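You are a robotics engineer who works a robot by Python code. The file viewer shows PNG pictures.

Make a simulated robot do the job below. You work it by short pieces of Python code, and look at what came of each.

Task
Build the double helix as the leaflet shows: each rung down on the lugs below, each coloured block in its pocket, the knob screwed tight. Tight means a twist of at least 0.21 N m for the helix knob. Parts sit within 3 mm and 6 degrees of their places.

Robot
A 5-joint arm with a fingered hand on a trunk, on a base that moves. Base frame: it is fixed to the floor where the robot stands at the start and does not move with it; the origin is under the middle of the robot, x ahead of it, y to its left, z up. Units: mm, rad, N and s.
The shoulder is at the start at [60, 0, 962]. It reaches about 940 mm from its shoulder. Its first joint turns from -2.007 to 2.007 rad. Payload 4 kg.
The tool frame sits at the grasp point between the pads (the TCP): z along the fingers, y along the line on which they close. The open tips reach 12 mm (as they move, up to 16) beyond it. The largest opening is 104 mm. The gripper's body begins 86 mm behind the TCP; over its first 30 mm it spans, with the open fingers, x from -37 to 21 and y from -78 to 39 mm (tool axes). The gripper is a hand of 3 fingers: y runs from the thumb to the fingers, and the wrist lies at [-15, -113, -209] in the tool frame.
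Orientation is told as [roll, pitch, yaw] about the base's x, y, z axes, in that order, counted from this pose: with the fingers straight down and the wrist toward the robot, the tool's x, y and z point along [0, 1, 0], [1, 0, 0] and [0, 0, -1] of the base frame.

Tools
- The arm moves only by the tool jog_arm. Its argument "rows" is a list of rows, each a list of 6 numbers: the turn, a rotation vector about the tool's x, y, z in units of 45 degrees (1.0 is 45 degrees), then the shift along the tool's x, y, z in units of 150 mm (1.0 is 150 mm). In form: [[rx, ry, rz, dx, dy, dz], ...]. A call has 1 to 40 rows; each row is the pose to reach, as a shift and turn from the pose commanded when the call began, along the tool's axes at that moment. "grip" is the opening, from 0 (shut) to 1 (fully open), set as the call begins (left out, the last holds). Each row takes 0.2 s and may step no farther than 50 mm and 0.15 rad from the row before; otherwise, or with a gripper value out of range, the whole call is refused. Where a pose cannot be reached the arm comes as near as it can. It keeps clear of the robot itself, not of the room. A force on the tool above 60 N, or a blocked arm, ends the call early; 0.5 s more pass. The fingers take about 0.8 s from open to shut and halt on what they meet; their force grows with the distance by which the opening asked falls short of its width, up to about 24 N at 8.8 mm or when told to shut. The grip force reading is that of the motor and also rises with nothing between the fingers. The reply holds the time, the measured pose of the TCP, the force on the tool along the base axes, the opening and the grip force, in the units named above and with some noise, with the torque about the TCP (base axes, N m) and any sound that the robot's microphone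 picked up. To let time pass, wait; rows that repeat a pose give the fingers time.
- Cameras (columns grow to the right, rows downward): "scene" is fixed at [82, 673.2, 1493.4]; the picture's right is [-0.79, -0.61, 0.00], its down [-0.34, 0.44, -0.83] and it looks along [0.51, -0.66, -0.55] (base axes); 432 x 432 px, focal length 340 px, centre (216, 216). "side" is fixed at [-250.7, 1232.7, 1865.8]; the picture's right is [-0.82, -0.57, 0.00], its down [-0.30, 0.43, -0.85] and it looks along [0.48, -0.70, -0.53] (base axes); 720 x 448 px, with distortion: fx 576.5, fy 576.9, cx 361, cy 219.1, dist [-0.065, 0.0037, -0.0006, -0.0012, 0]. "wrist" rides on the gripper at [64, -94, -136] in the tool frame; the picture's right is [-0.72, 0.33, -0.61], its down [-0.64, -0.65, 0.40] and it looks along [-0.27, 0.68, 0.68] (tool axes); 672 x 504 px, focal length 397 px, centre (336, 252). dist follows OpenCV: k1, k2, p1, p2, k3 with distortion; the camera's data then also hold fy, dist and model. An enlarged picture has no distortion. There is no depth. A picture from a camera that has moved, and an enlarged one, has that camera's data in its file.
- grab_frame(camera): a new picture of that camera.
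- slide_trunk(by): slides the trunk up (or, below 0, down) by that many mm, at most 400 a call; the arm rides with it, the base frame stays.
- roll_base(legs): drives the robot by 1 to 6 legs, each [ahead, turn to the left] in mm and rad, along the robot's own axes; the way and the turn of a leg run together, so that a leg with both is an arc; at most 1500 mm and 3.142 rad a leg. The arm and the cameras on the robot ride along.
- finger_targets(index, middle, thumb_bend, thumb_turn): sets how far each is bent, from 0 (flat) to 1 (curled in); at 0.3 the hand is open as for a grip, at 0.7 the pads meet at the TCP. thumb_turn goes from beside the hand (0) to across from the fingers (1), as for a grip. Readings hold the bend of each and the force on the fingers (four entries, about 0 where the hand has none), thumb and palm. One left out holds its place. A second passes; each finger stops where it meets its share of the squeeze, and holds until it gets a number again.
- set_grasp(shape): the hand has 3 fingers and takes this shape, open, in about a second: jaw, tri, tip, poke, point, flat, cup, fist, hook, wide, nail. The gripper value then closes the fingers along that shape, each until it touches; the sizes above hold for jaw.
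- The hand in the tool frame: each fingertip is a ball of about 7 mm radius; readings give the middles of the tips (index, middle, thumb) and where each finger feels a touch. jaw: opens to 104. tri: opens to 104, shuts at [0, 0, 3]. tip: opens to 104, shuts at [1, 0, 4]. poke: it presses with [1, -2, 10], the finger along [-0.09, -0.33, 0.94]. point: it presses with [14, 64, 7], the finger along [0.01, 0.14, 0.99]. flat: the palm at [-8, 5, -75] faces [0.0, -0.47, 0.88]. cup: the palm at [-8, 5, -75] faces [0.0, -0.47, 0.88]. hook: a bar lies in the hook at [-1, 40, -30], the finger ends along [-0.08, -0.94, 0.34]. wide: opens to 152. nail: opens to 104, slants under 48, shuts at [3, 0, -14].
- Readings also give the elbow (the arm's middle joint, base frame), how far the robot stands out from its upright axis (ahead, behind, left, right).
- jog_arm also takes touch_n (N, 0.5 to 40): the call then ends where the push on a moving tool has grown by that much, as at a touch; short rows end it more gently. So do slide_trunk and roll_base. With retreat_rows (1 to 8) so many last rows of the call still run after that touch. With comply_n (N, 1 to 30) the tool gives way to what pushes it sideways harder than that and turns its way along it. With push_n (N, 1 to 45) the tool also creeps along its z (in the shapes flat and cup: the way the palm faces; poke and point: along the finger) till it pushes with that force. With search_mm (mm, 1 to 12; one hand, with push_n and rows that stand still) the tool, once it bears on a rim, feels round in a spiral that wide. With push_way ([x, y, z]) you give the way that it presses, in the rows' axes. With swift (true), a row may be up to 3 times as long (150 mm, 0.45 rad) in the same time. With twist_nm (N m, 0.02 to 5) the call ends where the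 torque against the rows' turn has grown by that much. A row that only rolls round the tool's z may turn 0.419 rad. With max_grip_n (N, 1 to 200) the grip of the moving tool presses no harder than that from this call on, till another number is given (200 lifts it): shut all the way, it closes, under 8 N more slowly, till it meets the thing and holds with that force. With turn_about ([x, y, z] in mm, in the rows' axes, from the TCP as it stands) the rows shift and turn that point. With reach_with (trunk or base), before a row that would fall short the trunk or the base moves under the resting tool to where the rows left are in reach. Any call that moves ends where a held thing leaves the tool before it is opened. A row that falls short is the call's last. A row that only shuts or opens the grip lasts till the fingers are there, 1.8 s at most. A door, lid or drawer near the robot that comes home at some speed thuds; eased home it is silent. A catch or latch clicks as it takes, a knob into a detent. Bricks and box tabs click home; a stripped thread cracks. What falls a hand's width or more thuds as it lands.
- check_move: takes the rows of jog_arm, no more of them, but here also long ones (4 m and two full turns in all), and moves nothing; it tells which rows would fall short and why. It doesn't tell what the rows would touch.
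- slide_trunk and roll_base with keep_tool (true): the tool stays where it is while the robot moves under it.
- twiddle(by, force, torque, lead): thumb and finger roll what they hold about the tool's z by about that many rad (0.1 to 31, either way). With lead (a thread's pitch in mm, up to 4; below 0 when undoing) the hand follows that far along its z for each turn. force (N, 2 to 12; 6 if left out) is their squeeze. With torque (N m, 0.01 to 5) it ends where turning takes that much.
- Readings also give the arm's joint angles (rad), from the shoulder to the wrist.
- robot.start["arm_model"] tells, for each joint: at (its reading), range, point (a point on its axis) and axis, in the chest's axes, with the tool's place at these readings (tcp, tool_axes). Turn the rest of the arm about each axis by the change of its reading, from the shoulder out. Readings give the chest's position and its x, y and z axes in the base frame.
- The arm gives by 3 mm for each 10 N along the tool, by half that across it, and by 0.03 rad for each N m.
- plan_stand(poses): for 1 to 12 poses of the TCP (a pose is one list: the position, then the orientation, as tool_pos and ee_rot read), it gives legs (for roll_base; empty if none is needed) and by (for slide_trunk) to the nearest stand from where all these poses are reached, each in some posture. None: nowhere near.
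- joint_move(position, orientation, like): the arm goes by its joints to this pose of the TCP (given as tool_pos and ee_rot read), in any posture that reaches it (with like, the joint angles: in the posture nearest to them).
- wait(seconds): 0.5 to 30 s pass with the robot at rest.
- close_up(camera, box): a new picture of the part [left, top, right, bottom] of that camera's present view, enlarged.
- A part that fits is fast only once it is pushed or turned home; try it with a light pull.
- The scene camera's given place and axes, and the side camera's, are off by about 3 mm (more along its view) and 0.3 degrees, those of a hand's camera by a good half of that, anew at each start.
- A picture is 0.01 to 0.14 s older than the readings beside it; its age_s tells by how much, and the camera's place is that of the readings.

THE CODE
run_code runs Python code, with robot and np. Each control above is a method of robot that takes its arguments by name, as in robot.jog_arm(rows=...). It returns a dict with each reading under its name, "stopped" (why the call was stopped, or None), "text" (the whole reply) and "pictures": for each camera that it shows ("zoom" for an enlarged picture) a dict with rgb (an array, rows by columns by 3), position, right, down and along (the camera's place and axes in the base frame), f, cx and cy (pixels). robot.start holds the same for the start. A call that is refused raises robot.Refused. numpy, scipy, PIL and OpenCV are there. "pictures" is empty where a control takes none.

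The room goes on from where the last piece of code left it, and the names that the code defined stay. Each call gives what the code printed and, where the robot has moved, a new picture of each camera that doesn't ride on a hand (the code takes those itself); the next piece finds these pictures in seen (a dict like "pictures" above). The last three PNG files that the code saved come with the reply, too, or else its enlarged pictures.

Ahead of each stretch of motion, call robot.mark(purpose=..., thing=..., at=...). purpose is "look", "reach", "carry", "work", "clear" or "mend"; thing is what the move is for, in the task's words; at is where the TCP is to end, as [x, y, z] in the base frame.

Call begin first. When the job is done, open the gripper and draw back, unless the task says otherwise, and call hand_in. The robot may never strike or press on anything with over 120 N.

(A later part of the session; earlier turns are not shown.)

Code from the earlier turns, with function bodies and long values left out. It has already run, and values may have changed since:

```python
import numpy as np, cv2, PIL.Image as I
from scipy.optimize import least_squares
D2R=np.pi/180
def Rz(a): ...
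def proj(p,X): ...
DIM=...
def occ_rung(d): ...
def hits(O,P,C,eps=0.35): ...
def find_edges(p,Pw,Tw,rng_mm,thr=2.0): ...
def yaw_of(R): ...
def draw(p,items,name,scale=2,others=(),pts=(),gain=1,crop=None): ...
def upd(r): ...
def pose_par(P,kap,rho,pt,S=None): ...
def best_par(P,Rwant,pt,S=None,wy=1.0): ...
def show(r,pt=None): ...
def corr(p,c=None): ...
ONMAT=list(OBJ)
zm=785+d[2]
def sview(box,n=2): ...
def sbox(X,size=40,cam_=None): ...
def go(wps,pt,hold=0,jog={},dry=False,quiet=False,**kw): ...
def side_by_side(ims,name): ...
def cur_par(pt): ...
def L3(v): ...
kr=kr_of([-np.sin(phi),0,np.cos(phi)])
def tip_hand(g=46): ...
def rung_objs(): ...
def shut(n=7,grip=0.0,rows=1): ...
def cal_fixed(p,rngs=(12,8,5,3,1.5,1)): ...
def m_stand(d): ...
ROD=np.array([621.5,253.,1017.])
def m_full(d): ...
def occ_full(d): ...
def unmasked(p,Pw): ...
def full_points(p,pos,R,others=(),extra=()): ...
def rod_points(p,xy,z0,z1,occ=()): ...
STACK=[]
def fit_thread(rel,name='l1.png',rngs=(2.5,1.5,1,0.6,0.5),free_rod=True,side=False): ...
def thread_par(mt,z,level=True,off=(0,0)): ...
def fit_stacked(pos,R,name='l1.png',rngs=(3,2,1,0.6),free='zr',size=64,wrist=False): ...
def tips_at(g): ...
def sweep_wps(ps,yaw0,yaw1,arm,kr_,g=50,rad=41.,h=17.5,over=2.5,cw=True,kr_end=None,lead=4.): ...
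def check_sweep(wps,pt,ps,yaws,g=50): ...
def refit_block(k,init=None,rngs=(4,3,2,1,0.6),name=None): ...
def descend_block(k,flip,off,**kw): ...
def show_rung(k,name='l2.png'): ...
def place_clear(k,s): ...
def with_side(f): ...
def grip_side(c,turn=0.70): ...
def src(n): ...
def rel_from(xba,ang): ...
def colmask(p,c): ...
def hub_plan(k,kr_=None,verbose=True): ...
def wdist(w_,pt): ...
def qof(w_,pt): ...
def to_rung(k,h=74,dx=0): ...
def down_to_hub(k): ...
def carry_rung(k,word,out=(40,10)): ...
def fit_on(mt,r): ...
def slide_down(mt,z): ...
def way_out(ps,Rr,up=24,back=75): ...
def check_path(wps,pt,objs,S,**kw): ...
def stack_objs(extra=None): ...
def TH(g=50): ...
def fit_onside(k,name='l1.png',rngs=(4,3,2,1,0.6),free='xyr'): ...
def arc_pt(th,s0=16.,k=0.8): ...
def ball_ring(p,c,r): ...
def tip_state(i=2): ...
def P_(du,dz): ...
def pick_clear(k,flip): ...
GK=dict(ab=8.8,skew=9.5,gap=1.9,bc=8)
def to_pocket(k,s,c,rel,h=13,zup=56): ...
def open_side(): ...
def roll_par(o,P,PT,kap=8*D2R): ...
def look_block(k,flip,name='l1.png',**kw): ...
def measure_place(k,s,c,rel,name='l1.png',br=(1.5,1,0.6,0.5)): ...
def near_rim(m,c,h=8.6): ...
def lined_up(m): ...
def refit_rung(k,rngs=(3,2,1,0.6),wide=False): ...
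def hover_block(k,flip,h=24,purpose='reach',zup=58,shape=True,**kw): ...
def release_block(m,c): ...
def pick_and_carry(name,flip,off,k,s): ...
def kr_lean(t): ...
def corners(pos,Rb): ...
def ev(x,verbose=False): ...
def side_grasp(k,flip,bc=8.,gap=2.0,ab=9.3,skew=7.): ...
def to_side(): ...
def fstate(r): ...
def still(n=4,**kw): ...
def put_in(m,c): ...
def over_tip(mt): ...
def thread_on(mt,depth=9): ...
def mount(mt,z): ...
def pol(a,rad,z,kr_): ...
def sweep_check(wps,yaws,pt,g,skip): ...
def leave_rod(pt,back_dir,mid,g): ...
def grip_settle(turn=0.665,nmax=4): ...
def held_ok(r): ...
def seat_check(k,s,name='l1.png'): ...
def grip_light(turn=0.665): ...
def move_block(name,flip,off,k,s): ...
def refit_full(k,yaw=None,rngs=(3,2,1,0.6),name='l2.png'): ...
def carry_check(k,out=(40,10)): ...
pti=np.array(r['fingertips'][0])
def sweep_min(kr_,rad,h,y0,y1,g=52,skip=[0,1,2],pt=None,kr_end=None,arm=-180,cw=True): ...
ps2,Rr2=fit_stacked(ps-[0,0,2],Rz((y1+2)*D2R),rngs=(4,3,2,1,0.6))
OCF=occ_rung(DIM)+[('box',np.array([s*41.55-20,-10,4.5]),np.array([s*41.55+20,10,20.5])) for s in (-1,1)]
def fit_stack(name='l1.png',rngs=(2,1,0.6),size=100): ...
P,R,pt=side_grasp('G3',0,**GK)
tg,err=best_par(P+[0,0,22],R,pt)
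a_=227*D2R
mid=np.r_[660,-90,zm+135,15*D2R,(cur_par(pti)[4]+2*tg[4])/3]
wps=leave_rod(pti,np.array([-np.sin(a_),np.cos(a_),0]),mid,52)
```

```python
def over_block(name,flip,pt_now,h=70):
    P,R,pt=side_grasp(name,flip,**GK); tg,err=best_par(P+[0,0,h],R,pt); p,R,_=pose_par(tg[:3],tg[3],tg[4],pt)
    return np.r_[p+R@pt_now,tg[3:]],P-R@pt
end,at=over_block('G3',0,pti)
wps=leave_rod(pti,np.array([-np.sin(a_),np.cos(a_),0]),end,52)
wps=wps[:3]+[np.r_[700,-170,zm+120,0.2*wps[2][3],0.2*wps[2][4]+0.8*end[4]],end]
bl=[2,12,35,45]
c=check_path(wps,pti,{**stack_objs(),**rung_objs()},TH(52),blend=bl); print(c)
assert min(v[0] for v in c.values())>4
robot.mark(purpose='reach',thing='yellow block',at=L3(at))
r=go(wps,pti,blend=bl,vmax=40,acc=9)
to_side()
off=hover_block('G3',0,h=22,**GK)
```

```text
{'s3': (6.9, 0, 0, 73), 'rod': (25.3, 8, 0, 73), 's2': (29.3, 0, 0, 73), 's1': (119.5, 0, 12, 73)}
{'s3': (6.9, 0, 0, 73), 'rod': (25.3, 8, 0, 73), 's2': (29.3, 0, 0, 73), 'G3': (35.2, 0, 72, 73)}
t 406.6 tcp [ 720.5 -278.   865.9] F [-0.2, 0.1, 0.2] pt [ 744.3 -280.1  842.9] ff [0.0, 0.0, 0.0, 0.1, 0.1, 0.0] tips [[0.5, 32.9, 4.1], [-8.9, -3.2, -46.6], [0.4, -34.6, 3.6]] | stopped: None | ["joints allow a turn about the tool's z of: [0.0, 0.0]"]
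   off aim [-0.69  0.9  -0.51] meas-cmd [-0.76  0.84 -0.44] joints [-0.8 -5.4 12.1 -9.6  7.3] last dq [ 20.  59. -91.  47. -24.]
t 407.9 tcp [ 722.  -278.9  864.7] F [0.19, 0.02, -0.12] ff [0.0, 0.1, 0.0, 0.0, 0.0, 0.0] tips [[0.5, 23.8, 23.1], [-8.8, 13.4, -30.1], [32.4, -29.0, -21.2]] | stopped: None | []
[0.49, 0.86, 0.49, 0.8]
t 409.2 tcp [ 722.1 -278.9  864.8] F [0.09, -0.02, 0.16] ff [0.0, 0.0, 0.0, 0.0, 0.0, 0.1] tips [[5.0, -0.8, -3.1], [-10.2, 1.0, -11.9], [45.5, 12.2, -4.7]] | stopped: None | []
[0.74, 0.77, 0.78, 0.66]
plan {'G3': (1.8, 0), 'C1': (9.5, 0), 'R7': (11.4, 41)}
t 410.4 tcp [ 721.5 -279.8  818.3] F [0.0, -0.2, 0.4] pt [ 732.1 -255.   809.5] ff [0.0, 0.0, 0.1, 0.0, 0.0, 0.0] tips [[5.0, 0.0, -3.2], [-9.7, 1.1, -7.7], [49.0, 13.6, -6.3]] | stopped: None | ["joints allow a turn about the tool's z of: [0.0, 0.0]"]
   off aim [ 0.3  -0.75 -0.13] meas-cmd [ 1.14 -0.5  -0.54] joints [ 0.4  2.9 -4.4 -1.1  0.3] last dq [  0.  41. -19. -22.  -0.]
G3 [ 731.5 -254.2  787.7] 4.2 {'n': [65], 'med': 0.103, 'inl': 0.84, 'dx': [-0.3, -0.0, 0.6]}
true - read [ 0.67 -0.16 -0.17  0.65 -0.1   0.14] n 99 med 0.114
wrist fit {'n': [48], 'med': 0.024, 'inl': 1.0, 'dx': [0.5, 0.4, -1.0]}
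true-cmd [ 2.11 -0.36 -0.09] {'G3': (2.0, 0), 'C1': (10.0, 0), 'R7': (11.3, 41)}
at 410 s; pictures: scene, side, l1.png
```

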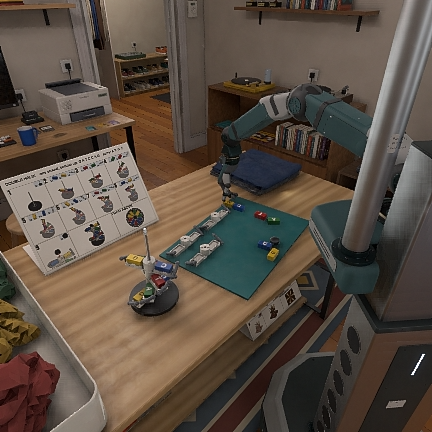

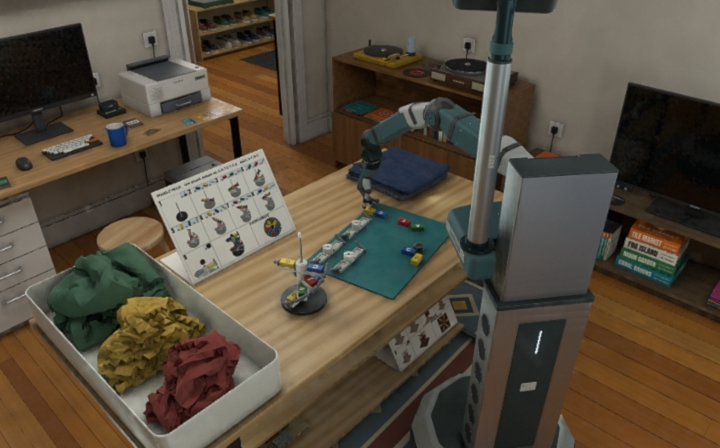

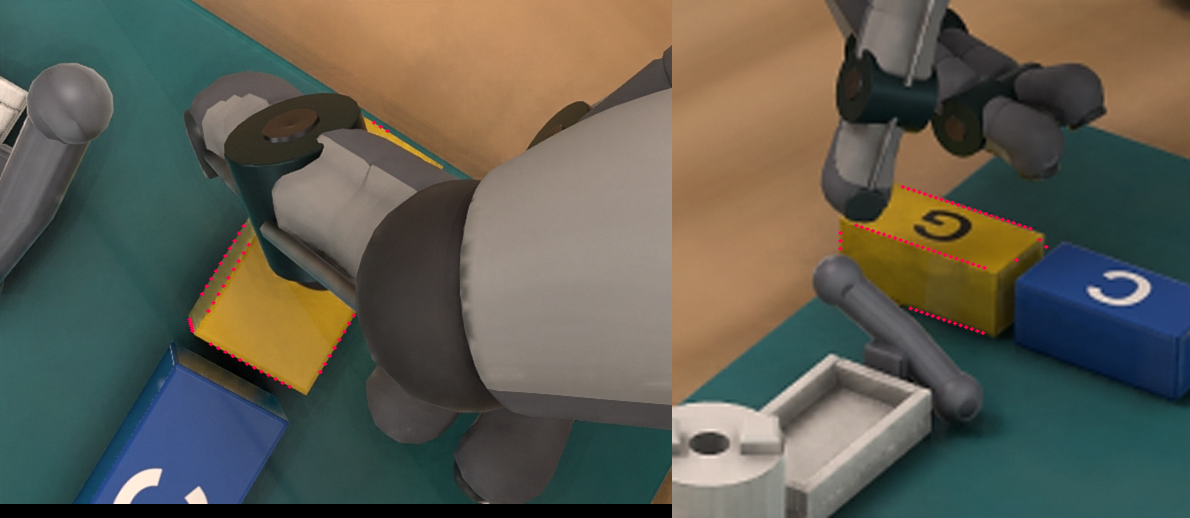

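```python
m=move_block('G3',0,off,'R3',1)
```

```text
t 411.9 tcp [ 720.8 -278.2  796.6] F [-0.2, 0.3, 0.3] pt [ 731.7 -253.5  787.8] ff [0.1, 0.0, 0.0, 0.1, 0.0, 0.0] tips [[5.0, 0.0, -3.2], [-9.7, 1.1, -7.7], [49.0, 13.6, -6.3]] | stopped: None | ["joints allow a turn about the tool's z of: [0.0, 0.0]"]
   off aim [1.36 0.03 0.09] meas-cmd [1.36 0.08 0.12] joints [-0.6  0.3 -1.4 -2.9  2.5] last dq [ -0.  33. -18. -14.   0.]
  t 413.1 [0.74, 0.76, 0.74, 0.7] ff 2.9 3.1 idx [ 5.6  0.3 -2.8] th [41.9  9.  -3.1] touch [[11.7, -0.5, -1.9], [33.5, 10.3, -8.7]]
gripped at [23.5  6.8  9.3] {'n': [52], 'med': 0.093, 'inl': 0.96, 'dx': [0.8, -0.6, 1.5]}
tilt left [0.8 0.3 0. ] rho -59.0
t 417.3 tcp [644.   60.8 817. ] F [-0.3, 0.3, 0.7] pt [621.7  69.7 807. ] ff [2.7, 0.1, 0.0, 0.0, 2.8, 0.1] tips [[6.3, 0.4, -0.1], [-9.7, 1.1, -7.7], [41.3, 9.0, -2.8]] | stopped: None | ['touch: [[15.6, 11.7, -14.5], -, [32.8, 4.0, -12.9]]', "joints allow a turn about the tool's z of: [0.0, 0.0]"]
   off aim [ 1.7  -0.13  1.82] meas-cmd [ 1.78 -0.26  1.48] joints [ 1.5 -0.6 -4.5  3.9 -3.9] last dq [ -2.  51. -17. -33.  -2.]
block in pocket frame: along 1.91 across -0.55 up 13.42 yaw 0.2 roll -0.9 pitch 2.8 | hand [23.5  8.1 10.8] [ 9.5 -1.5 -2. ] {'n': [56, 68], 'med': 0.072, 'inl': 0.98, 'dx': [0.2, -0.3, -1.5, 0.0, 0.0, 2.7]} | rung [-0.01  0.04  0.  ] 104 1.0
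  t 417.3 [0.73, 0.76, 0.73, 0.7] ff 2.7 2.8 idx [ 6.3  0.4 -0.1] th [41.3  9.  -2.8] touch [[15.6, 18.1, -4.5], [32.8, 11.0, -7.9]]
t 418.1 tcp [641.1  57.3 810.7] F [0.0, 0.2, 0.0] pt [619.2  68.5 799.2] ff [2.8, 0.0, 0.1, 0.0, 2.8, 0.0] tips [[6.3, 0.4, -0.1], [-9.7, 1.1, -7.7], [41.3, 9.0, -2.8]] | stopped: None | ['touch: [[14.6, 12.2, -13.8], -, [34.7, 3.8, -12.4]]', "joints allow a turn about the tool's z of: [0.0, 0.0]"]
   off aim [-0.56 -1.6   0.02] meas-cmd [-0.56 -1.62  0.15] joints [ 2.6 -3.2  6.6 -4.1  2.4] last dq [ 3. 15. -4. -8.  4.]
block in pocket frame: along -0.28 across 0.89 up 7.22 yaw -0.2 roll -0.7 pitch 2.7 | hand [23.5  8.  10.9] [ 9.6 -1.6 -1.9] {'n': [56, 59], 'med': 0.052, 'inl': 0.99, 'dx': [0.1, -0.0, -0.1, -0.3, -0.0, -0.0]} | rung [ 0.02  0.01 -0.03] 106 0.98
release height 2.0
t 419.1 tcp [642.5  59.5 806.1] F [-0.7, 1.1, 0.8] pt [620.5  70.4 794.5] ff [2.8, 0.0, 0.0, 0.1, 2.8, 0.1] tips [[6.3, 0.4, -0.1], [-9.7, 1.1, -7.7], [41.3, 9.0, -2.8]] | stopped: None | ['touch: [[14.8, 12.1, -14.2], -, [34.0, 4.5, -13.2]]', "joints allow a turn about the tool's z of: [0.0, 0.0]"]
   off aim [-0.16 -0.02  0.72] meas-cmd [-0.14  0.03  0.73] joints [-0.3 -1.3  0.1  2.2 -1.5] last dq [-0.  8. -3. -5.  0.]
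block in pocket frame: along 0.63 across -0.41 up 2.45 yaw 0.4 roll -0.6 pitch 3.2 | hand [23.6  8.2 11.1] [ 9.7 -1.6 -2.4] {'n': [55, 45], 'med': 0.052, 'inl': 0.99, 'dx': [0.0, 0.0, -0.2, 0.1, 0.1, -0.4]} | rung [ 0.04 -0.02 -0.03] 101 1.0
  t 419.1 [0.73, 0.76, 0.73, 0.7] ff 2.8 2.8 idx [ 6.3  0.4 -0.1] th [41.3  9.  -2.8] touch [[14.8, 18.2, -4.1], [34.0, 11.5, -7.8]]
at 419 s; pictures: scene, side, l1.png
```

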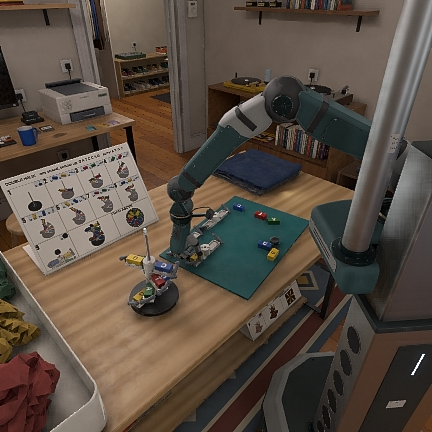

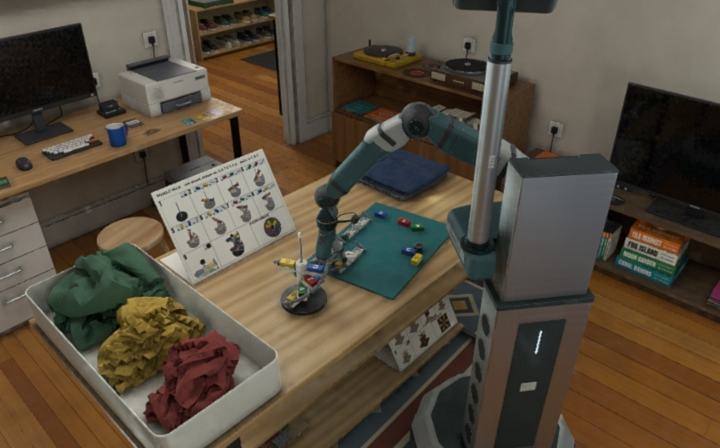

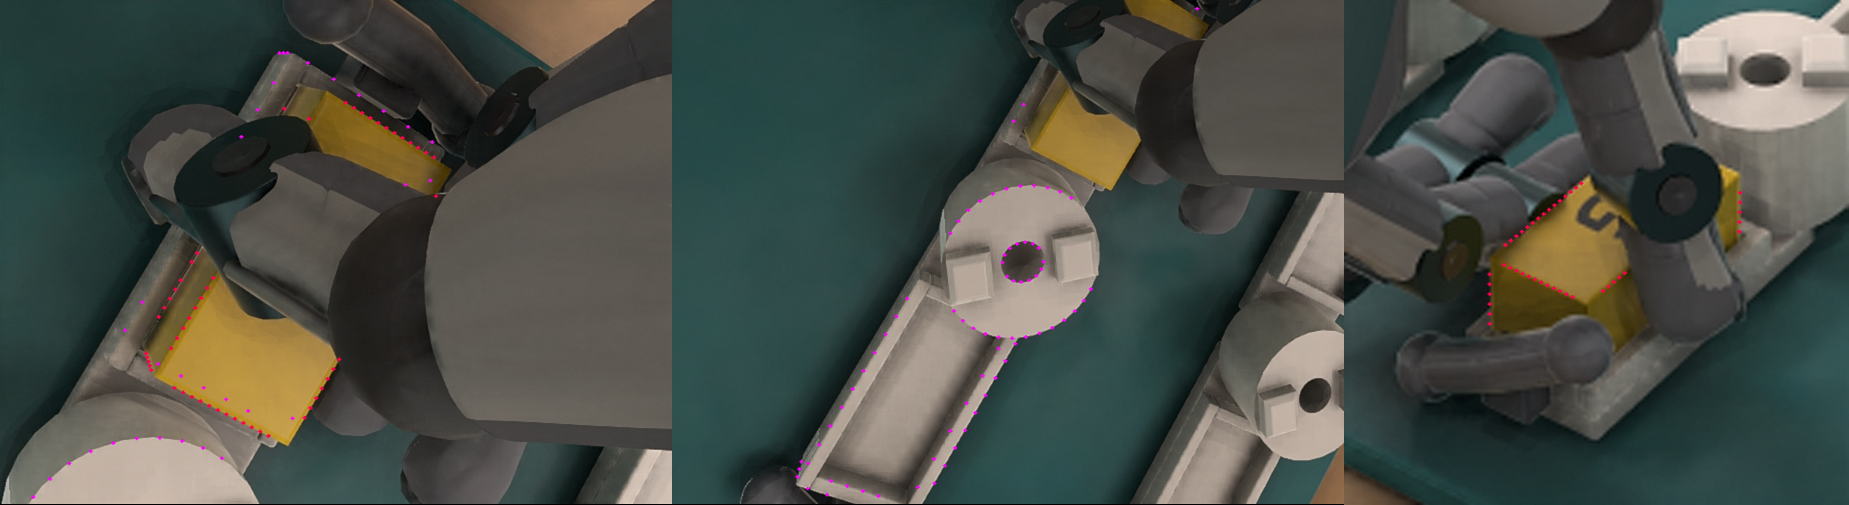

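```python
print(ONMAT)
ok=release_block(m,'G'); print(ok)
if ok:
    refit_rung('R3'); off=hover_block('C1',0,h=22,**GK)
    show_rung('R3')
```

```text
['C1', 'T3', 'C4', 'G4', 'R3', 'R4', 'R7', 'A3']
t 420.1 tcp [642.4  59.4 806.2] F [-0.05, 0.22, -0.03] ff [0.0, 0.0, 0.0, 0.0, 0.1, 0.1] tips [[5.1, -1.0, -2.9], [-9.7, 1.1, -7.7], [54.4, 3.3, -10.0]] | stopped: None | []
[0.74, 0.76, 0.7, 0.59]
True
R3 [622.1  28.4 787.7] 92.6 {'n': 75, 'med': 0.063, 'inl': 0.95, 'dx': array([ 0.07,  0.07, -0.09])}
plan {'C1': (1.9, 0), 'R7': (10.7, 40), 'T3': (56.8, 0)}
t 424.0 tcp [ 673.5 -279.7  818.6] F [0.4, 0.6, 1.2] pt [ 684.5 -255.   809.8] ff [0.1, 0.0, 0.0, 0.0, 0.0, 0.2] tips [[5.1, -1.0, -2.9], [-9.7, 1.1, -7.7], [53.5, 1.0, -10.6]] | stopped: None | ["joints allow a turn about the tool's z of: [0.0, 0.0]"]
   off aim [-0.69  1.37  0.09] meas-cmd [-0.56  1.14  0.43] joints [-1.8 -1.4  1.7  1.8 -1.1] last dq [  6.  50. -23. -26.   9.]
t 424.9 tcp [ 673.5 -279.6  818.4] F [-0.09, -0.17, 0.11] ff [0.0, 0.1, 0.0, 0.1, 0.1, 0.1] tips [[5.1, -1.0, -2.9], [-9.7, 1.1, -7.7], [48.8, 13.9, -6.0]] | stopped: None | []
[0.74, 0.76, 0.78, 0.61]
C1 [ 684.8 -256.4  787.7] 3.4 {'n': [110], 'med': 0.083, 'inl': 0.92, 'dx': [-0.4, -0.1, 0.9]}
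true - read [-0.23 -0.37 -0.39  0.15 -0.11  0.11] n 113 med 0.098
wrist fit {'n': [34], 'med': 0.036, 'inl': 1.0, 'dx': [0.2, 0.3, -0.5]}
true-cmd [-0.21  0.39 -0.03] {'C1': (1.8, 0), 'R7': (10.4, 40), 'T3': (56.5, 0)}
R3 [622.1  28.4 787.7] 92.6 {'n': 107, 'med': 0.047, 'inl': 0.89, 'dx': array([-0.01, -0.02,  0.  ])}
  block 1 G height/tilts off the seat {'n': [80], 'med': 0.068, 'inl': 0.67, 'dx': [0.7, -0.8, -0.2]}
at 425 s; pictures: scene, side, l1.png, l2.png
```

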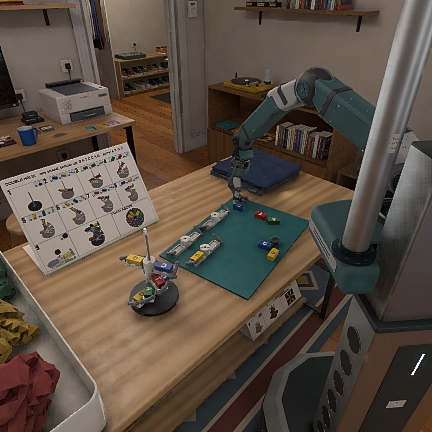

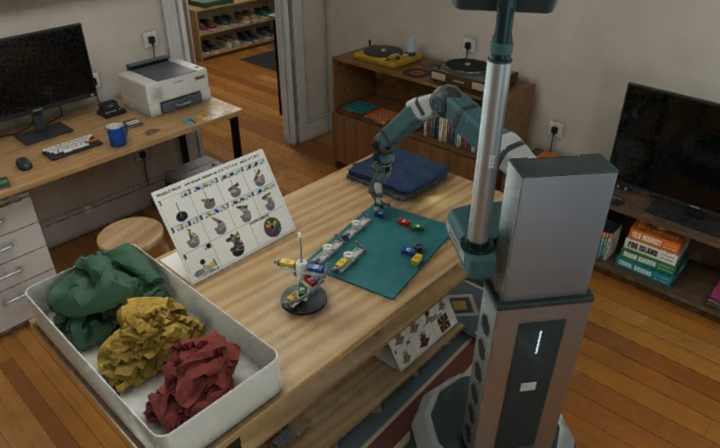

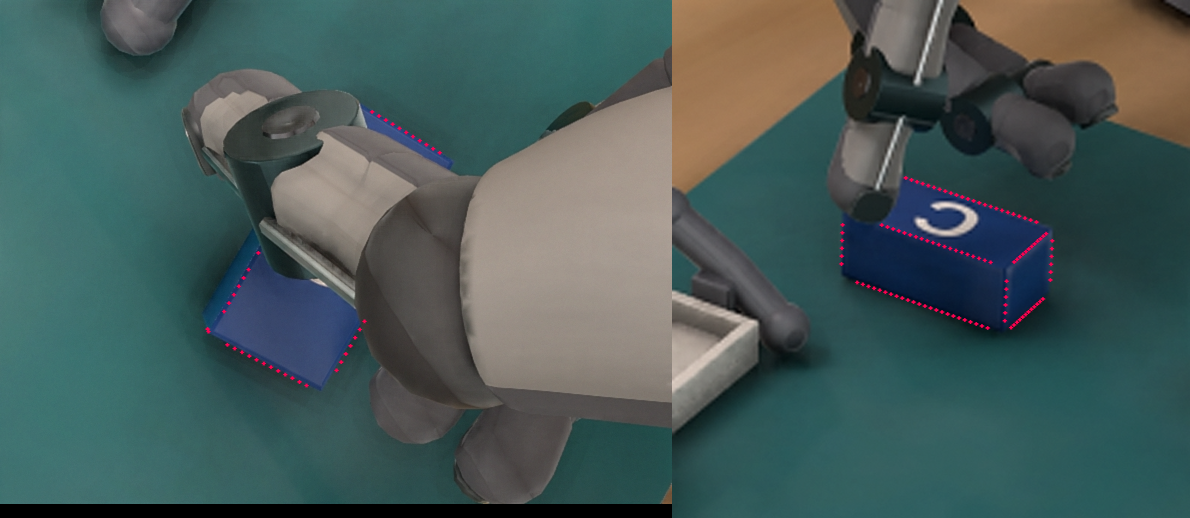

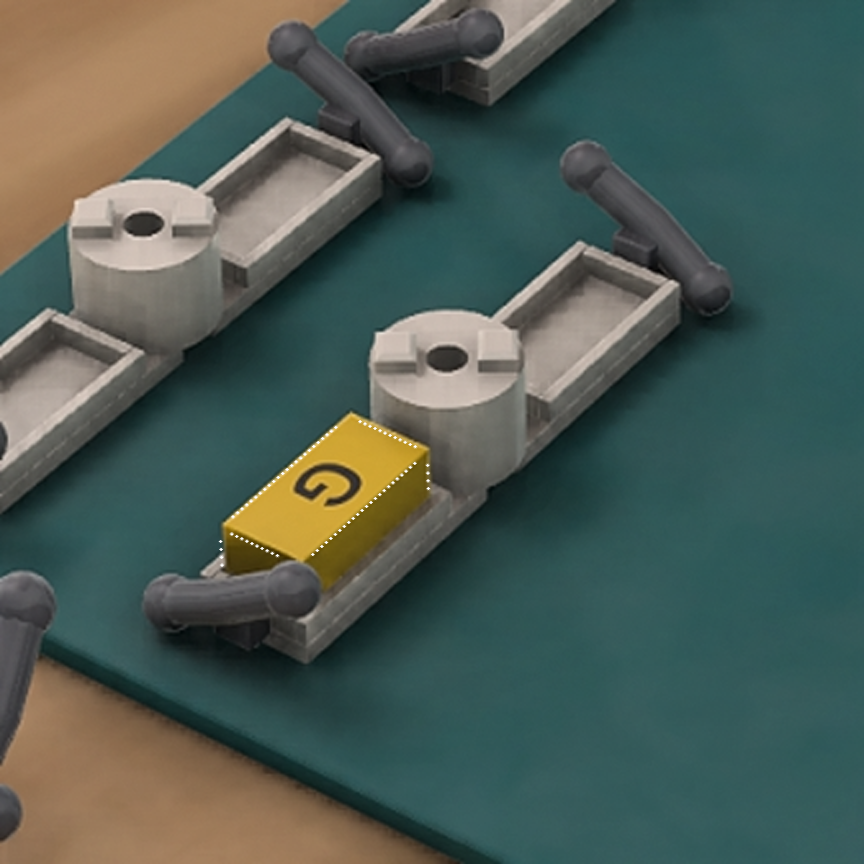

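```python
m=move_block('C1',0,off,'R3',-1)
```

```text
t 426.2 tcp [ 674.  -282.7  796.6] F [0.2, -0.2, 0.7] pt [ 684.9 -257.9  787.8] ff [0.1, 0.1, 0.0, 0.0, 0.0, 0.1] tips [[5.1, -1.0, -2.9], [-9.7, 1.1, -7.7], [48.8, 13.9, -6.0]] | stopped: None | ["joints allow a turn about the tool's z of: [0.0, 0.0]"]
   off aim [-0.12 -1.14  0.1 ] meas-cmd [-0.12 -1.26 -0.01] joints [ 2.5  0.8 -1.6  1.9  3.6] last dq [ -0.  32. -15. -17.  -0.]
  t 427.3 [0.74, 0.76, 0.77, 0.71] ff 3.0 3.2 idx [ 6.4 -0.3 -1.7] th [41.7  8.  -4.5] touch [[13.8, 16.9, -3.7], [34.5, 8.5, -8.1]]
gripped at [22.7  5.5  9.3] {'n': [53], 'med': 0.036, 'inl': 0.98, 'dx': [-0.6, -1.2, 1.6]}
tilt left [0.4 0.1 0. ] rho 110.0
t 431.0 tcp [602.2  -5.1 813.9] F [1.4, 0.5, 0.6] pt [623.8 -12.6 803.8] ff [2.7, 0.1, 0.0, 0.0, 2.8, 0.0] tips [[5.7, -0.2, -0.9], [-9.7, 1.1, -7.7], [42.0, 8.0, -3.2]] | stopped: None | ['touch: [[15.6, 11.0, -14.0], -, [34.0, 1.8, -13.2]]', "joints allow a turn about the tool's z of: [0.0, 0.0]"]
   off aim [-0.12  0.48 -1.39] meas-cmd [-0.34  0.68 -1.77] joints [-1.5  3.4  1.3 -7.   0.2] last dq [ -2.  60. -17. -43.   5.]
block in pocket frame: along 1.62 across 1.66 up 13.46 yaw -1.8 roll 0.4 pitch 1.7 | hand [23.2  6.3  9.4] [ 7.8 -2.7 -1.3] {'n': [56, 71], 'med': 0.076, 'inl': 1.0, 'dx': [-0.1, -0.0, -0.1, -2.0, -1.3, 1.9]} | rung [-0.03 -0.05 -0.07] 76 0.99
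  t 431.0 [0.74, 0.76, 0.76, 0.7] ff 2.7 2.8 idx [ 5.7 -0.2 -0.9] th [42.   8.  -3.2] touch [[15.6, 17.2, -4.6], [34.0, 9.4, -9.5]]
t 431.9 tcp [601.   -5.7 810.8] F [0.5, 0.7, 0.5] pt [623.2 -14.2 800.6] ff [2.7, 0.0, 0.0, 0.1, 2.8, 0.0] tips [[5.7, -0.2, -0.9], [-9.7, 1.1, -7.7], [42.0, 8.0, -3.2]] | stopped: None | ['touch: [[15.4, 10.5, -13.7], -, [34.5, 1.4, -13.1]]', "joints allow a turn about the tool's z of: [0.0, 0.0]"]
   off aim [ 0.47 -0.82  0.03] meas-cmd [ 0.46 -0.83 -0.01] joints [ 1.9 -0.6  2.3 -5.3 -1.2] last dq [ -0.  11.  -1.  -9. -32.]
block in pocket frame: along 0.39 across -0.37 up 9.04 yaw 1.0 roll -1.3 pitch 2.3 | hand [23.3  6.2  8.8] [ 8.8 -0.9 -2. ] {'n': [47, 70], 'med': 0.034, 'inl': 0.91, 'dx': [0.2, 0.2, 0.6, -0.4, 0.1, 2.1]} | rung [-0.   -0.01 -0.01] 85 1.0
release height 3.3
t 432.9 tcp [601.2  -4.1 804.4] F [0.2, -0.4, -0.2] pt [623.3 -12.8 794.8] ff [2.7, 0.0, 0.0, 0.0, 2.7, 0.0] tips [[5.7, -0.2, -0.9], [-9.7, 1.1, -7.7], [42.0, 8.0, -3.2]] | stopped: None | ['touch: [[15.2, 11.1, -14.3], -, [33.9, 1.9, -12.8]]', "joints allow a turn about the tool's z of: [0.0, 0.0]"]
   off aim [ 0.19  0.11 -0.71] meas-cmd [ 0.19  0.06 -0.74] joints [ 0.4  1.6  0.2 -3.9 -4.4] last dq [-0. 10. -3. -7.  1.]
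block in pocket frame: along 0.43 across -0.32 up 3.07 yaw 0.2 roll -1.6 pitch 2.8 | hand [23.1  6.6  9.1] [ 8.6 -0.7 -2.4] {'n': [46, 58], 'med': 0.073, 'inl': 0.99, 'dx': [-0.1, 0.1, -0.3, -0.7, 0.3, 3.4]} | rung [-0.23  0.   -0.21] 84 1.0
  t 432.9 [0.74, 0.76, 0.76, 0.7] ff 2.7 2.7 idx [ 5.7 -0.2 -0.9] th [42.   8.  -3.2] touch [[15.2, 17.5, -4.7], [33.9, 9.2, -9.1]]
at 433 s; pictures: scene, side, l1.png
```

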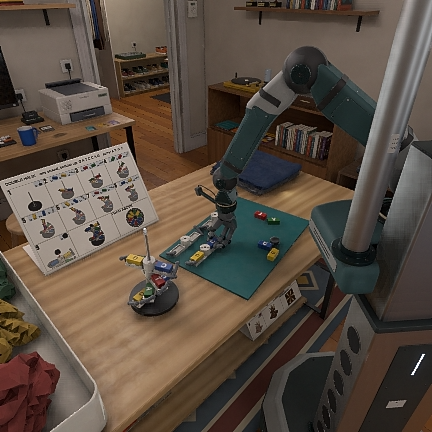

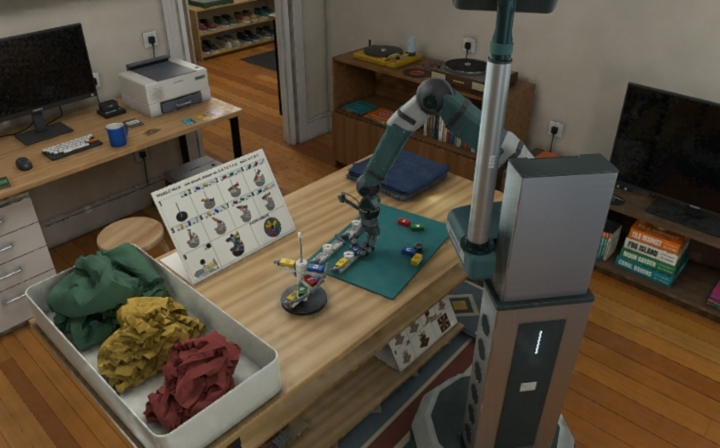

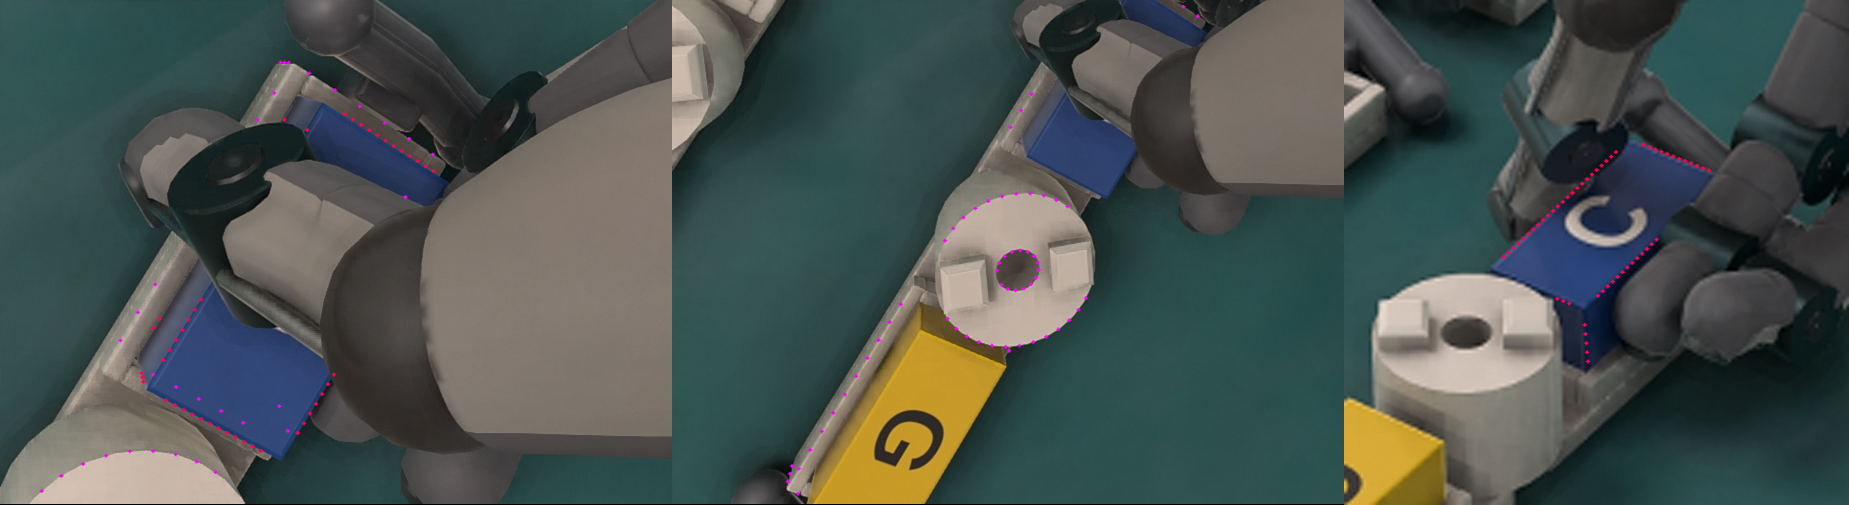

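```python
ok=release_block(m,'C'); print(ok)
if ok:
    P,p,R=hub_plan('R3')
    robot.mark(purpose='reach',thing='fifth rung',at=L3(p))
    r=to_rung('R3')
    refit_full('R3')
    a=seat_check('R3',-1); b=seat_check('R3',1); side_by_side([a,b],'l1.png')
```

```text
t 433.8 tcp [601.2  -4.2 804.6] F [0.16, -0.08, -0.1] ff [0.1, 0.1, 0.0, 0.1, 0.1, 0.0] tips [[4.7, -0.4, -2.9], [-9.7, 1.1, -7.7], [53.2, 7.7, -9.5]] | stopped: None | []
[0.74, 0.76, 0.74, 0.59]
True
R3 closing line azimuth -18.8 (rung 92.3) lands at 113.0 {'R3': (6.7, 18), 'R3b-1': (7.4, 44), 'R3b1': (12.8, 18)}
t 437.5 tcp [622.5  25.6 864.6] F [-0.4, -0.3, 0.6] pt [622.8  27.5 861.9] ff [0.0, 0.1, 0.1, 0.1, 0.0, 0.1] tips [[4.7, -0.4, -2.9], [-9.7, 1.1, -7.7], [52.7, 6.5, -9.5]] | stopped: None | ["joints allow a turn about the tool's z of: [0.0, 0.0]"]
   off aim [ 1.05 -0.83  0.22] meas-cmd [ 0.93 -0.31  0.25] joints [ 1.1 -0.  -2.2  1.8 -1.2] last dq [ -3.   9.   8. -52. -47.]
R3 [621.91  28.34 787.67] yaw 92.4 n 192 med 0.12
{'n': 67, 'med': 0.067, 'inl': 0.88, 'dx': array([-0.13, -0.02,  0.22])} in pocket [ 0.06 -0.2   1.43] {'n': [73], 'med': 0.033, 'inl': 0.95, 'dx': [0.0, 0.0, 1.4, -0.1, -0.9, -0.2]}
{'n': 59, 'med': 0.056, 'inl': 0.83, 'dx': array([-0.14, -0.01, -0.24])} in pocket [-0.63  0.1   0.69] {'n': [79], 'med': 0.014, 'inl': 0.95, 'dx': [-0.2, -0.6, 0.7, 0.2, -0.3, 0.0]}
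at 437 s; pictures: scene, side, l2.png, l1.png
```

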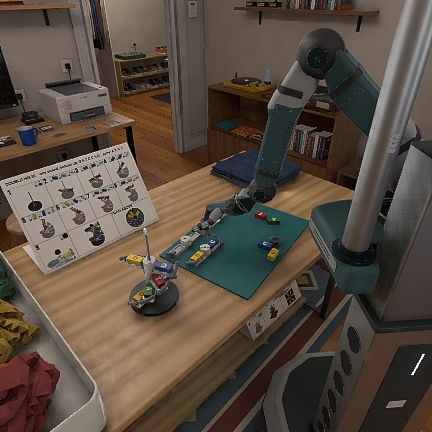

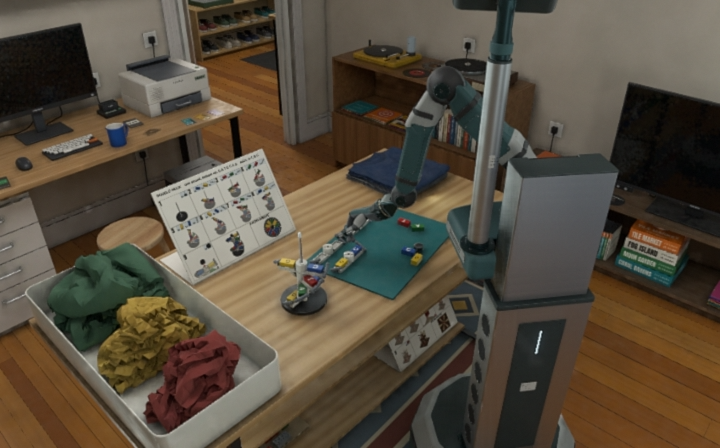

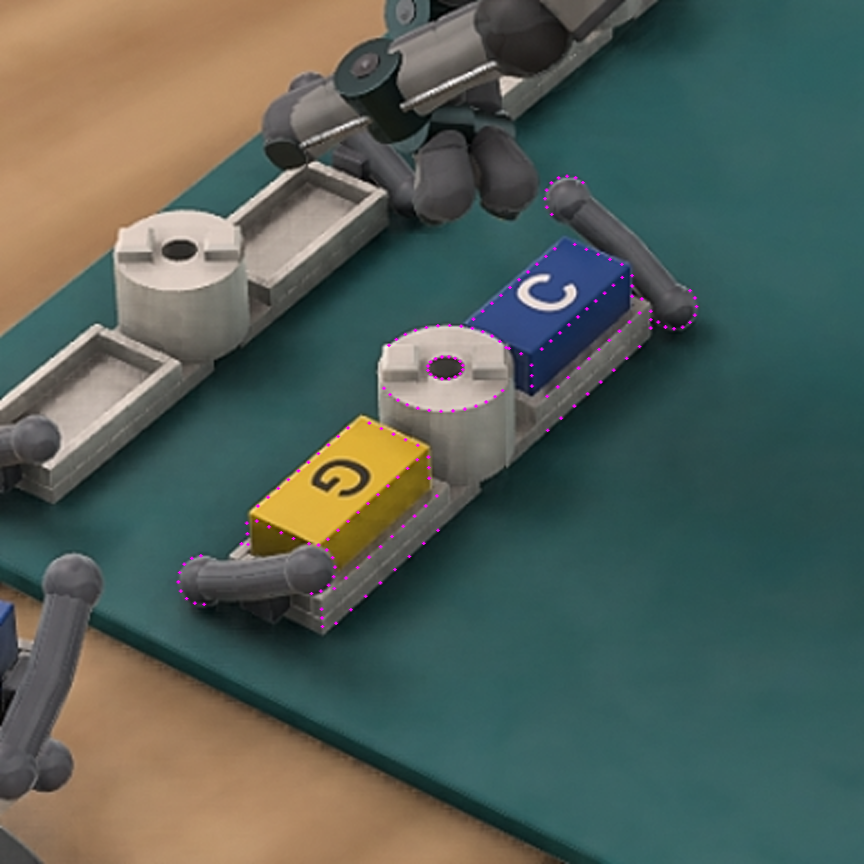

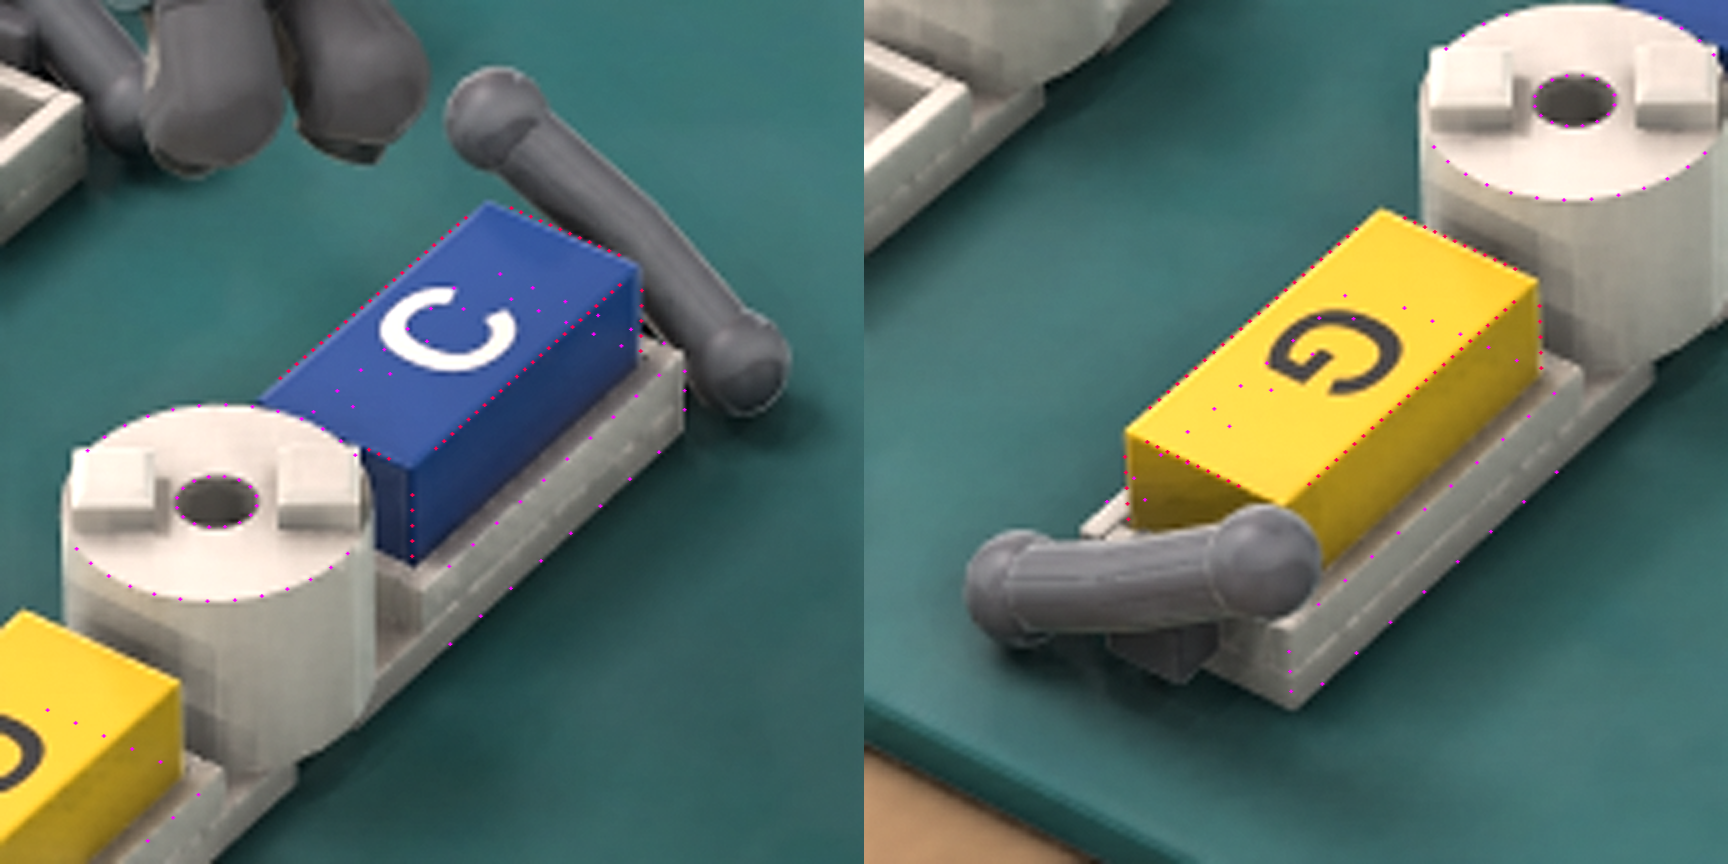

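```python
P,p,R=hub_plan('R3')
r=down_to_hub('R3')
if not r['stopped']:
    r=shut(7); refit_full('R3',rngs=(2,1,0.6),name=None); print(r.get('touch'))
    w_,wd=carry_check('R3',out=(0,10))
    assert w_>8 and wd>272 and 21<r['opening']<25 and r['grip_force']>6
    mt=carry_rung('R3','fifth rung',out=(0,10))
```

```text
R3 closing line azimuth -18.8 (rung 92.4) lands at 113.1 {'R3': (6.7, 18), 'R3b-1': (7.4, 44), 'R3b1': (12.7, 18)}
t 438.4 tcp [622.4  25.6 864.6] F [-1.0, 0.0, -0.3] ff [0.0, 0.0, 0.0, 0.1, 0.0, 0.0] tips [[0.9, 57.5, 2.1], [-9.1, -3.9, -47.4], [-0.3, -56.6, 2.8]] | stopped: None | []
t 441.1 tcp [621.2  25.5 810.2] F [0.5, -0.5, -0.1] pt [621.5  27.4 807.5] ff [0.1, 0.0, 0.0, 0.0, 0.0, 0.0] tips [[0.1, 29.3, 4.2], [-9.1, -3.9, -47.4], [0.3, -31.0, 2.9]] | stopped: None | ["joints allow a turn about the tool's z of: [0.0, 0.0]"]
   off aim [-0.38 -0.94  0.32] meas-cmd [-0.93 -0.56  0.73] joints [ 0.4 -3.5  3.8  1.2 -0.2] last dq [ -0.  52. -23. -29.   0.]
t 442.8 tcp [621.3  25.3 810.6] F [-0.03, -0.03, -0.02] ff [7.5, 0.0, 0.1, 0.0, 7.4, 0.0] tips [[0.8, 17.9, 4.5], [-8.6, -4.2, -51.6], [-0.4, -21.6, 3.3]] | stopped: None | ['touch: [[0.7, 13.5, 4.5], -, [0.6, -16.0, 3.6]]', "joints allow a turn about the tool's z of: [0.0, 0.0]"]
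opening 23.4 grip 6.8
R3 [621.57  28.33 787.67] yaw 92.3 n 132 med 0.12
[[0.7, 13.5, 4.5], None, [0.6, -16.0, 3.6]]
least gap to rod/stack 23.1, least wrist distance 357
in hand [-9.3 -1.  20.7]
t 446.9 tcp [ 621.2  250.5 1049.8] F [-0.4, 0.5, -0.3] pt [ 620.8  252.4 1047.1] ff [6.8, 0.1, 0.0, 0.0, 6.7, 0.0] tips [[0.8, 17.8, 5.3], [-8.9, -1.9, -58.4], [-0.1, -21.3, 3.4]] | stopped: None | ['touch: [[0.5, 14.6, 5.1], -, [-0.3, -15.8, 3.0]]', "joints allow a turn about the tool's z of: [0.0, 0.0]"]
   off aim [-1.15  0.15  0.24] meas-cmd [-1.36 -0.09  0.72] joints [-1.  -4.3  5.9 -4.6 -2.2] last dq [ -7.  27.  -5. -22.  -0.]
hole bottom - rod top [-0.94  0.42 10.43] lean x -0.18 y -0.34 yaw 114.2 rod [622.18 252.11] cam shift [-0.39 -0.61  0.21] in hand [-9.1 -0.6 21.1]
   fits [(106, 0.09), (28, 0.08), (125, 0.12), (110, 0.08)] rod [(14, 0.0), (14, 0.0), (27, 0.01), (18, -0.01)]
at 447 s; pictures: scene, side, l1.png
```

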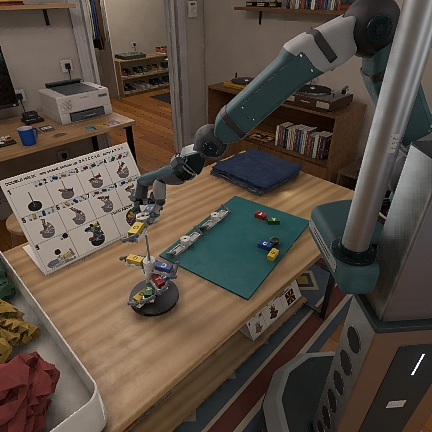

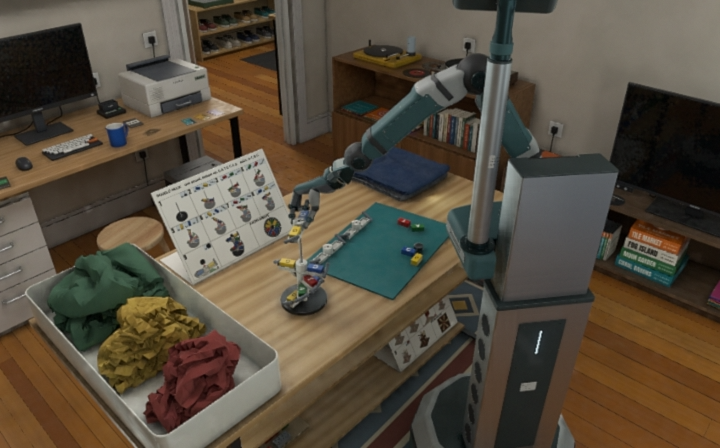

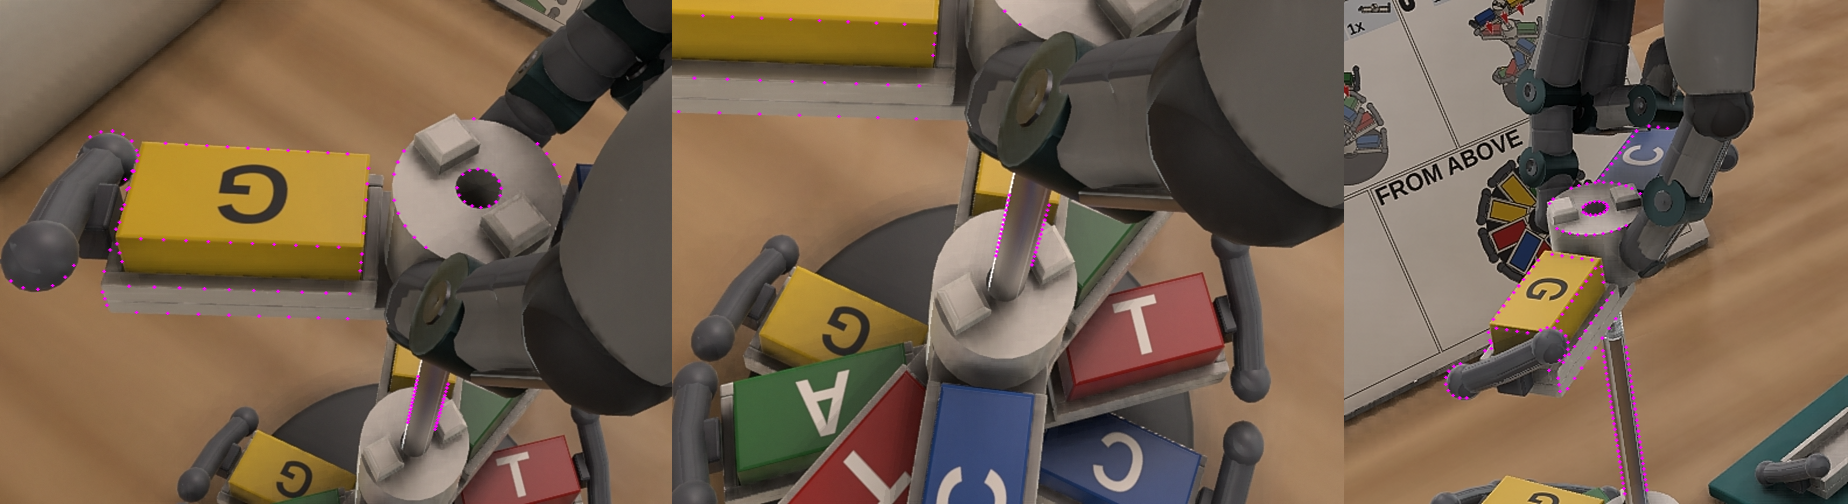

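```python
mt,ps,Rr=mount(mt,STACK[-1][1][2]+30.6)
if ps is not None and ps[2]<STACK[-1][1][2]+34:
    robot.mark(purpose='work',thing='fifth rung',at=L3(pol(262,41,ps[2]+21,kr)[:3]))
    r=upd(robot.jog_arm(rows=[[0]*6],grip=0.5,max_grip_n=200)); show(r)
    ps,Rr=fit_stacked(ps,Rr)
    pti=np.array(r['fingertips'][0]); y0=yaw_of(Rr); y1=yaw_of(STACK[-1][2])+36; cur=cur_par(pti); print(y0,y1)
    for dk in (-14,-8,0): print(dk,sweep_min(cur[3:]+np.array([dk,0])*D2R,40,17.5,y0,y1)[0])
```

```text
t 448.0 tcp [ 624.4  249.2 1041.5] F [0.1, 0.1, -0.5] pt [ 623.7  251.7 1018.6] ff [6.8, 0.0, 0.1, 0.0, 6.8, 0.0] tips [[0.8, 17.8, 5.3], [-8.9, -1.9, -58.4], [-0.1, -21.3, 3.4]] | stopped: None | ['touch: [[1.0, 14.7, 5.5], -, [-0.3, -15.9, 2.9]]', "joints allow a turn about the tool's z of: [0.0, 0.0]"]
   off aim [ 0.86 -1.09  0.54] meas-cmd [ 0.92 -1.14  0.56] joints [ 2.2 -1.4  1.6 -2.8 -1.9] last dq [ 1. 11. -1. -7. -2.]
hole bottom - rod top [ 0.06 -0.52  2.15] lean x 0.23 y 0.10 yaw 114.2 rod [622.42 251.95] cam shift [-0.55 -0.43 -0.04] in hand [-9.2 -0.7 21.2]
   fits [(106, 0.1), (29, 0.09), (131, 0.11), (117, 0.09)] rod [(12, 0.01), (12, -0.01), (24, 0.02), (17, -0.02)]
t 449.1 tcp [ 623.4  251.5 1030.2] F [-0.3, 0.5, -0.5] pt [ 622.6  253.9 1007.3] ff [6.8, 0.0, 0.0, 0.0, 6.7, 0.1] tips [[0.8, 17.8, 5.3], [-8.9, -1.9, -58.4], [-0.1, -21.3, 3.4]] | stopped: None | ['touch: [[1.6, 13.7, 4.6], -, [-0.2, -16.7, 3.4]]', "joints allow a turn about the tool's z of: [0.0, 0.0]"]
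   off aim [-0.07  0.64  0.41] meas-cmd [-0.08  0.61  0.36] joints [-0.6 -0.1 -0.8  0.3  1.2] last dq [ -0.  10.   3. -12.   0.]
hole bottom - rod top [-0.24  0.66 -8.34] lean x 0.30 y 0.10 yaw 114.1 rod [622.2  252.13] cam shift [-0.76 -0.95 -0.01] in hand [-9.2 -0.8 21. ]
   fits [(104, 0.09), (28, 0.08), (129, 0.12), (118, 0.1)] rod [(7, -0.01), (7, -0.0), (20, 0.01), (15, 0.01)]
t 453.4 tcp [623.3 249.6 943.7] F [1.3, 0.6, 2.7] pt [622.4 252.1 921. ] ff [7.3, 0.0, 0.1, 0.1, 7.2, 0.1] tips [[0.8, 17.8, 5.3], [-8.9, -1.9, -58.4], [-0.1, -21.3, 3.4]] | stopped: None | ['touch: [[1.0, 13.8, 4.8], -, [-0.2, -16.4, 2.6]]', "joints allow a turn about the tool's z of: [0.0, 0.0]"]
   off aim [-0.4  -0.54  1.22] meas-cmd [-0.05 -0.54  1.07] joints [ 0.5 -3.1  4.4 -4.8  1.9] last dq [ -0.  12.  -1. -11.   0.]
rung on the rod: bottom z 922.28 yaw 114.5 xy [621.98 252.24] n 111 med 0.09
t 454.7 tcp [622.6 250.3 943.5] F [-0.08, -0.23, 0.74] ff [0.0, 0.0, 0.0, 0.0, 0.0, 0.0] tips [[-0.6, 32.7, 4.1], [-8.2, -4.1, -47.2], [0.2, -34.4, 3.3]] | stopped: None | ["joints allow a turn about the tool's z of: [0.0, 0.0]"]
rung on the rod: bottom z 922.19 yaw 114.4 xy [622.   252.26] n 125 med 0.09
114.37195737610254 53.377122097226504
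-14 (5.9, 0)
-8 (4.7, 41)
0 (0.3, 39)
at 455 s; pictures: scene, side, l2.png, l1.png
```

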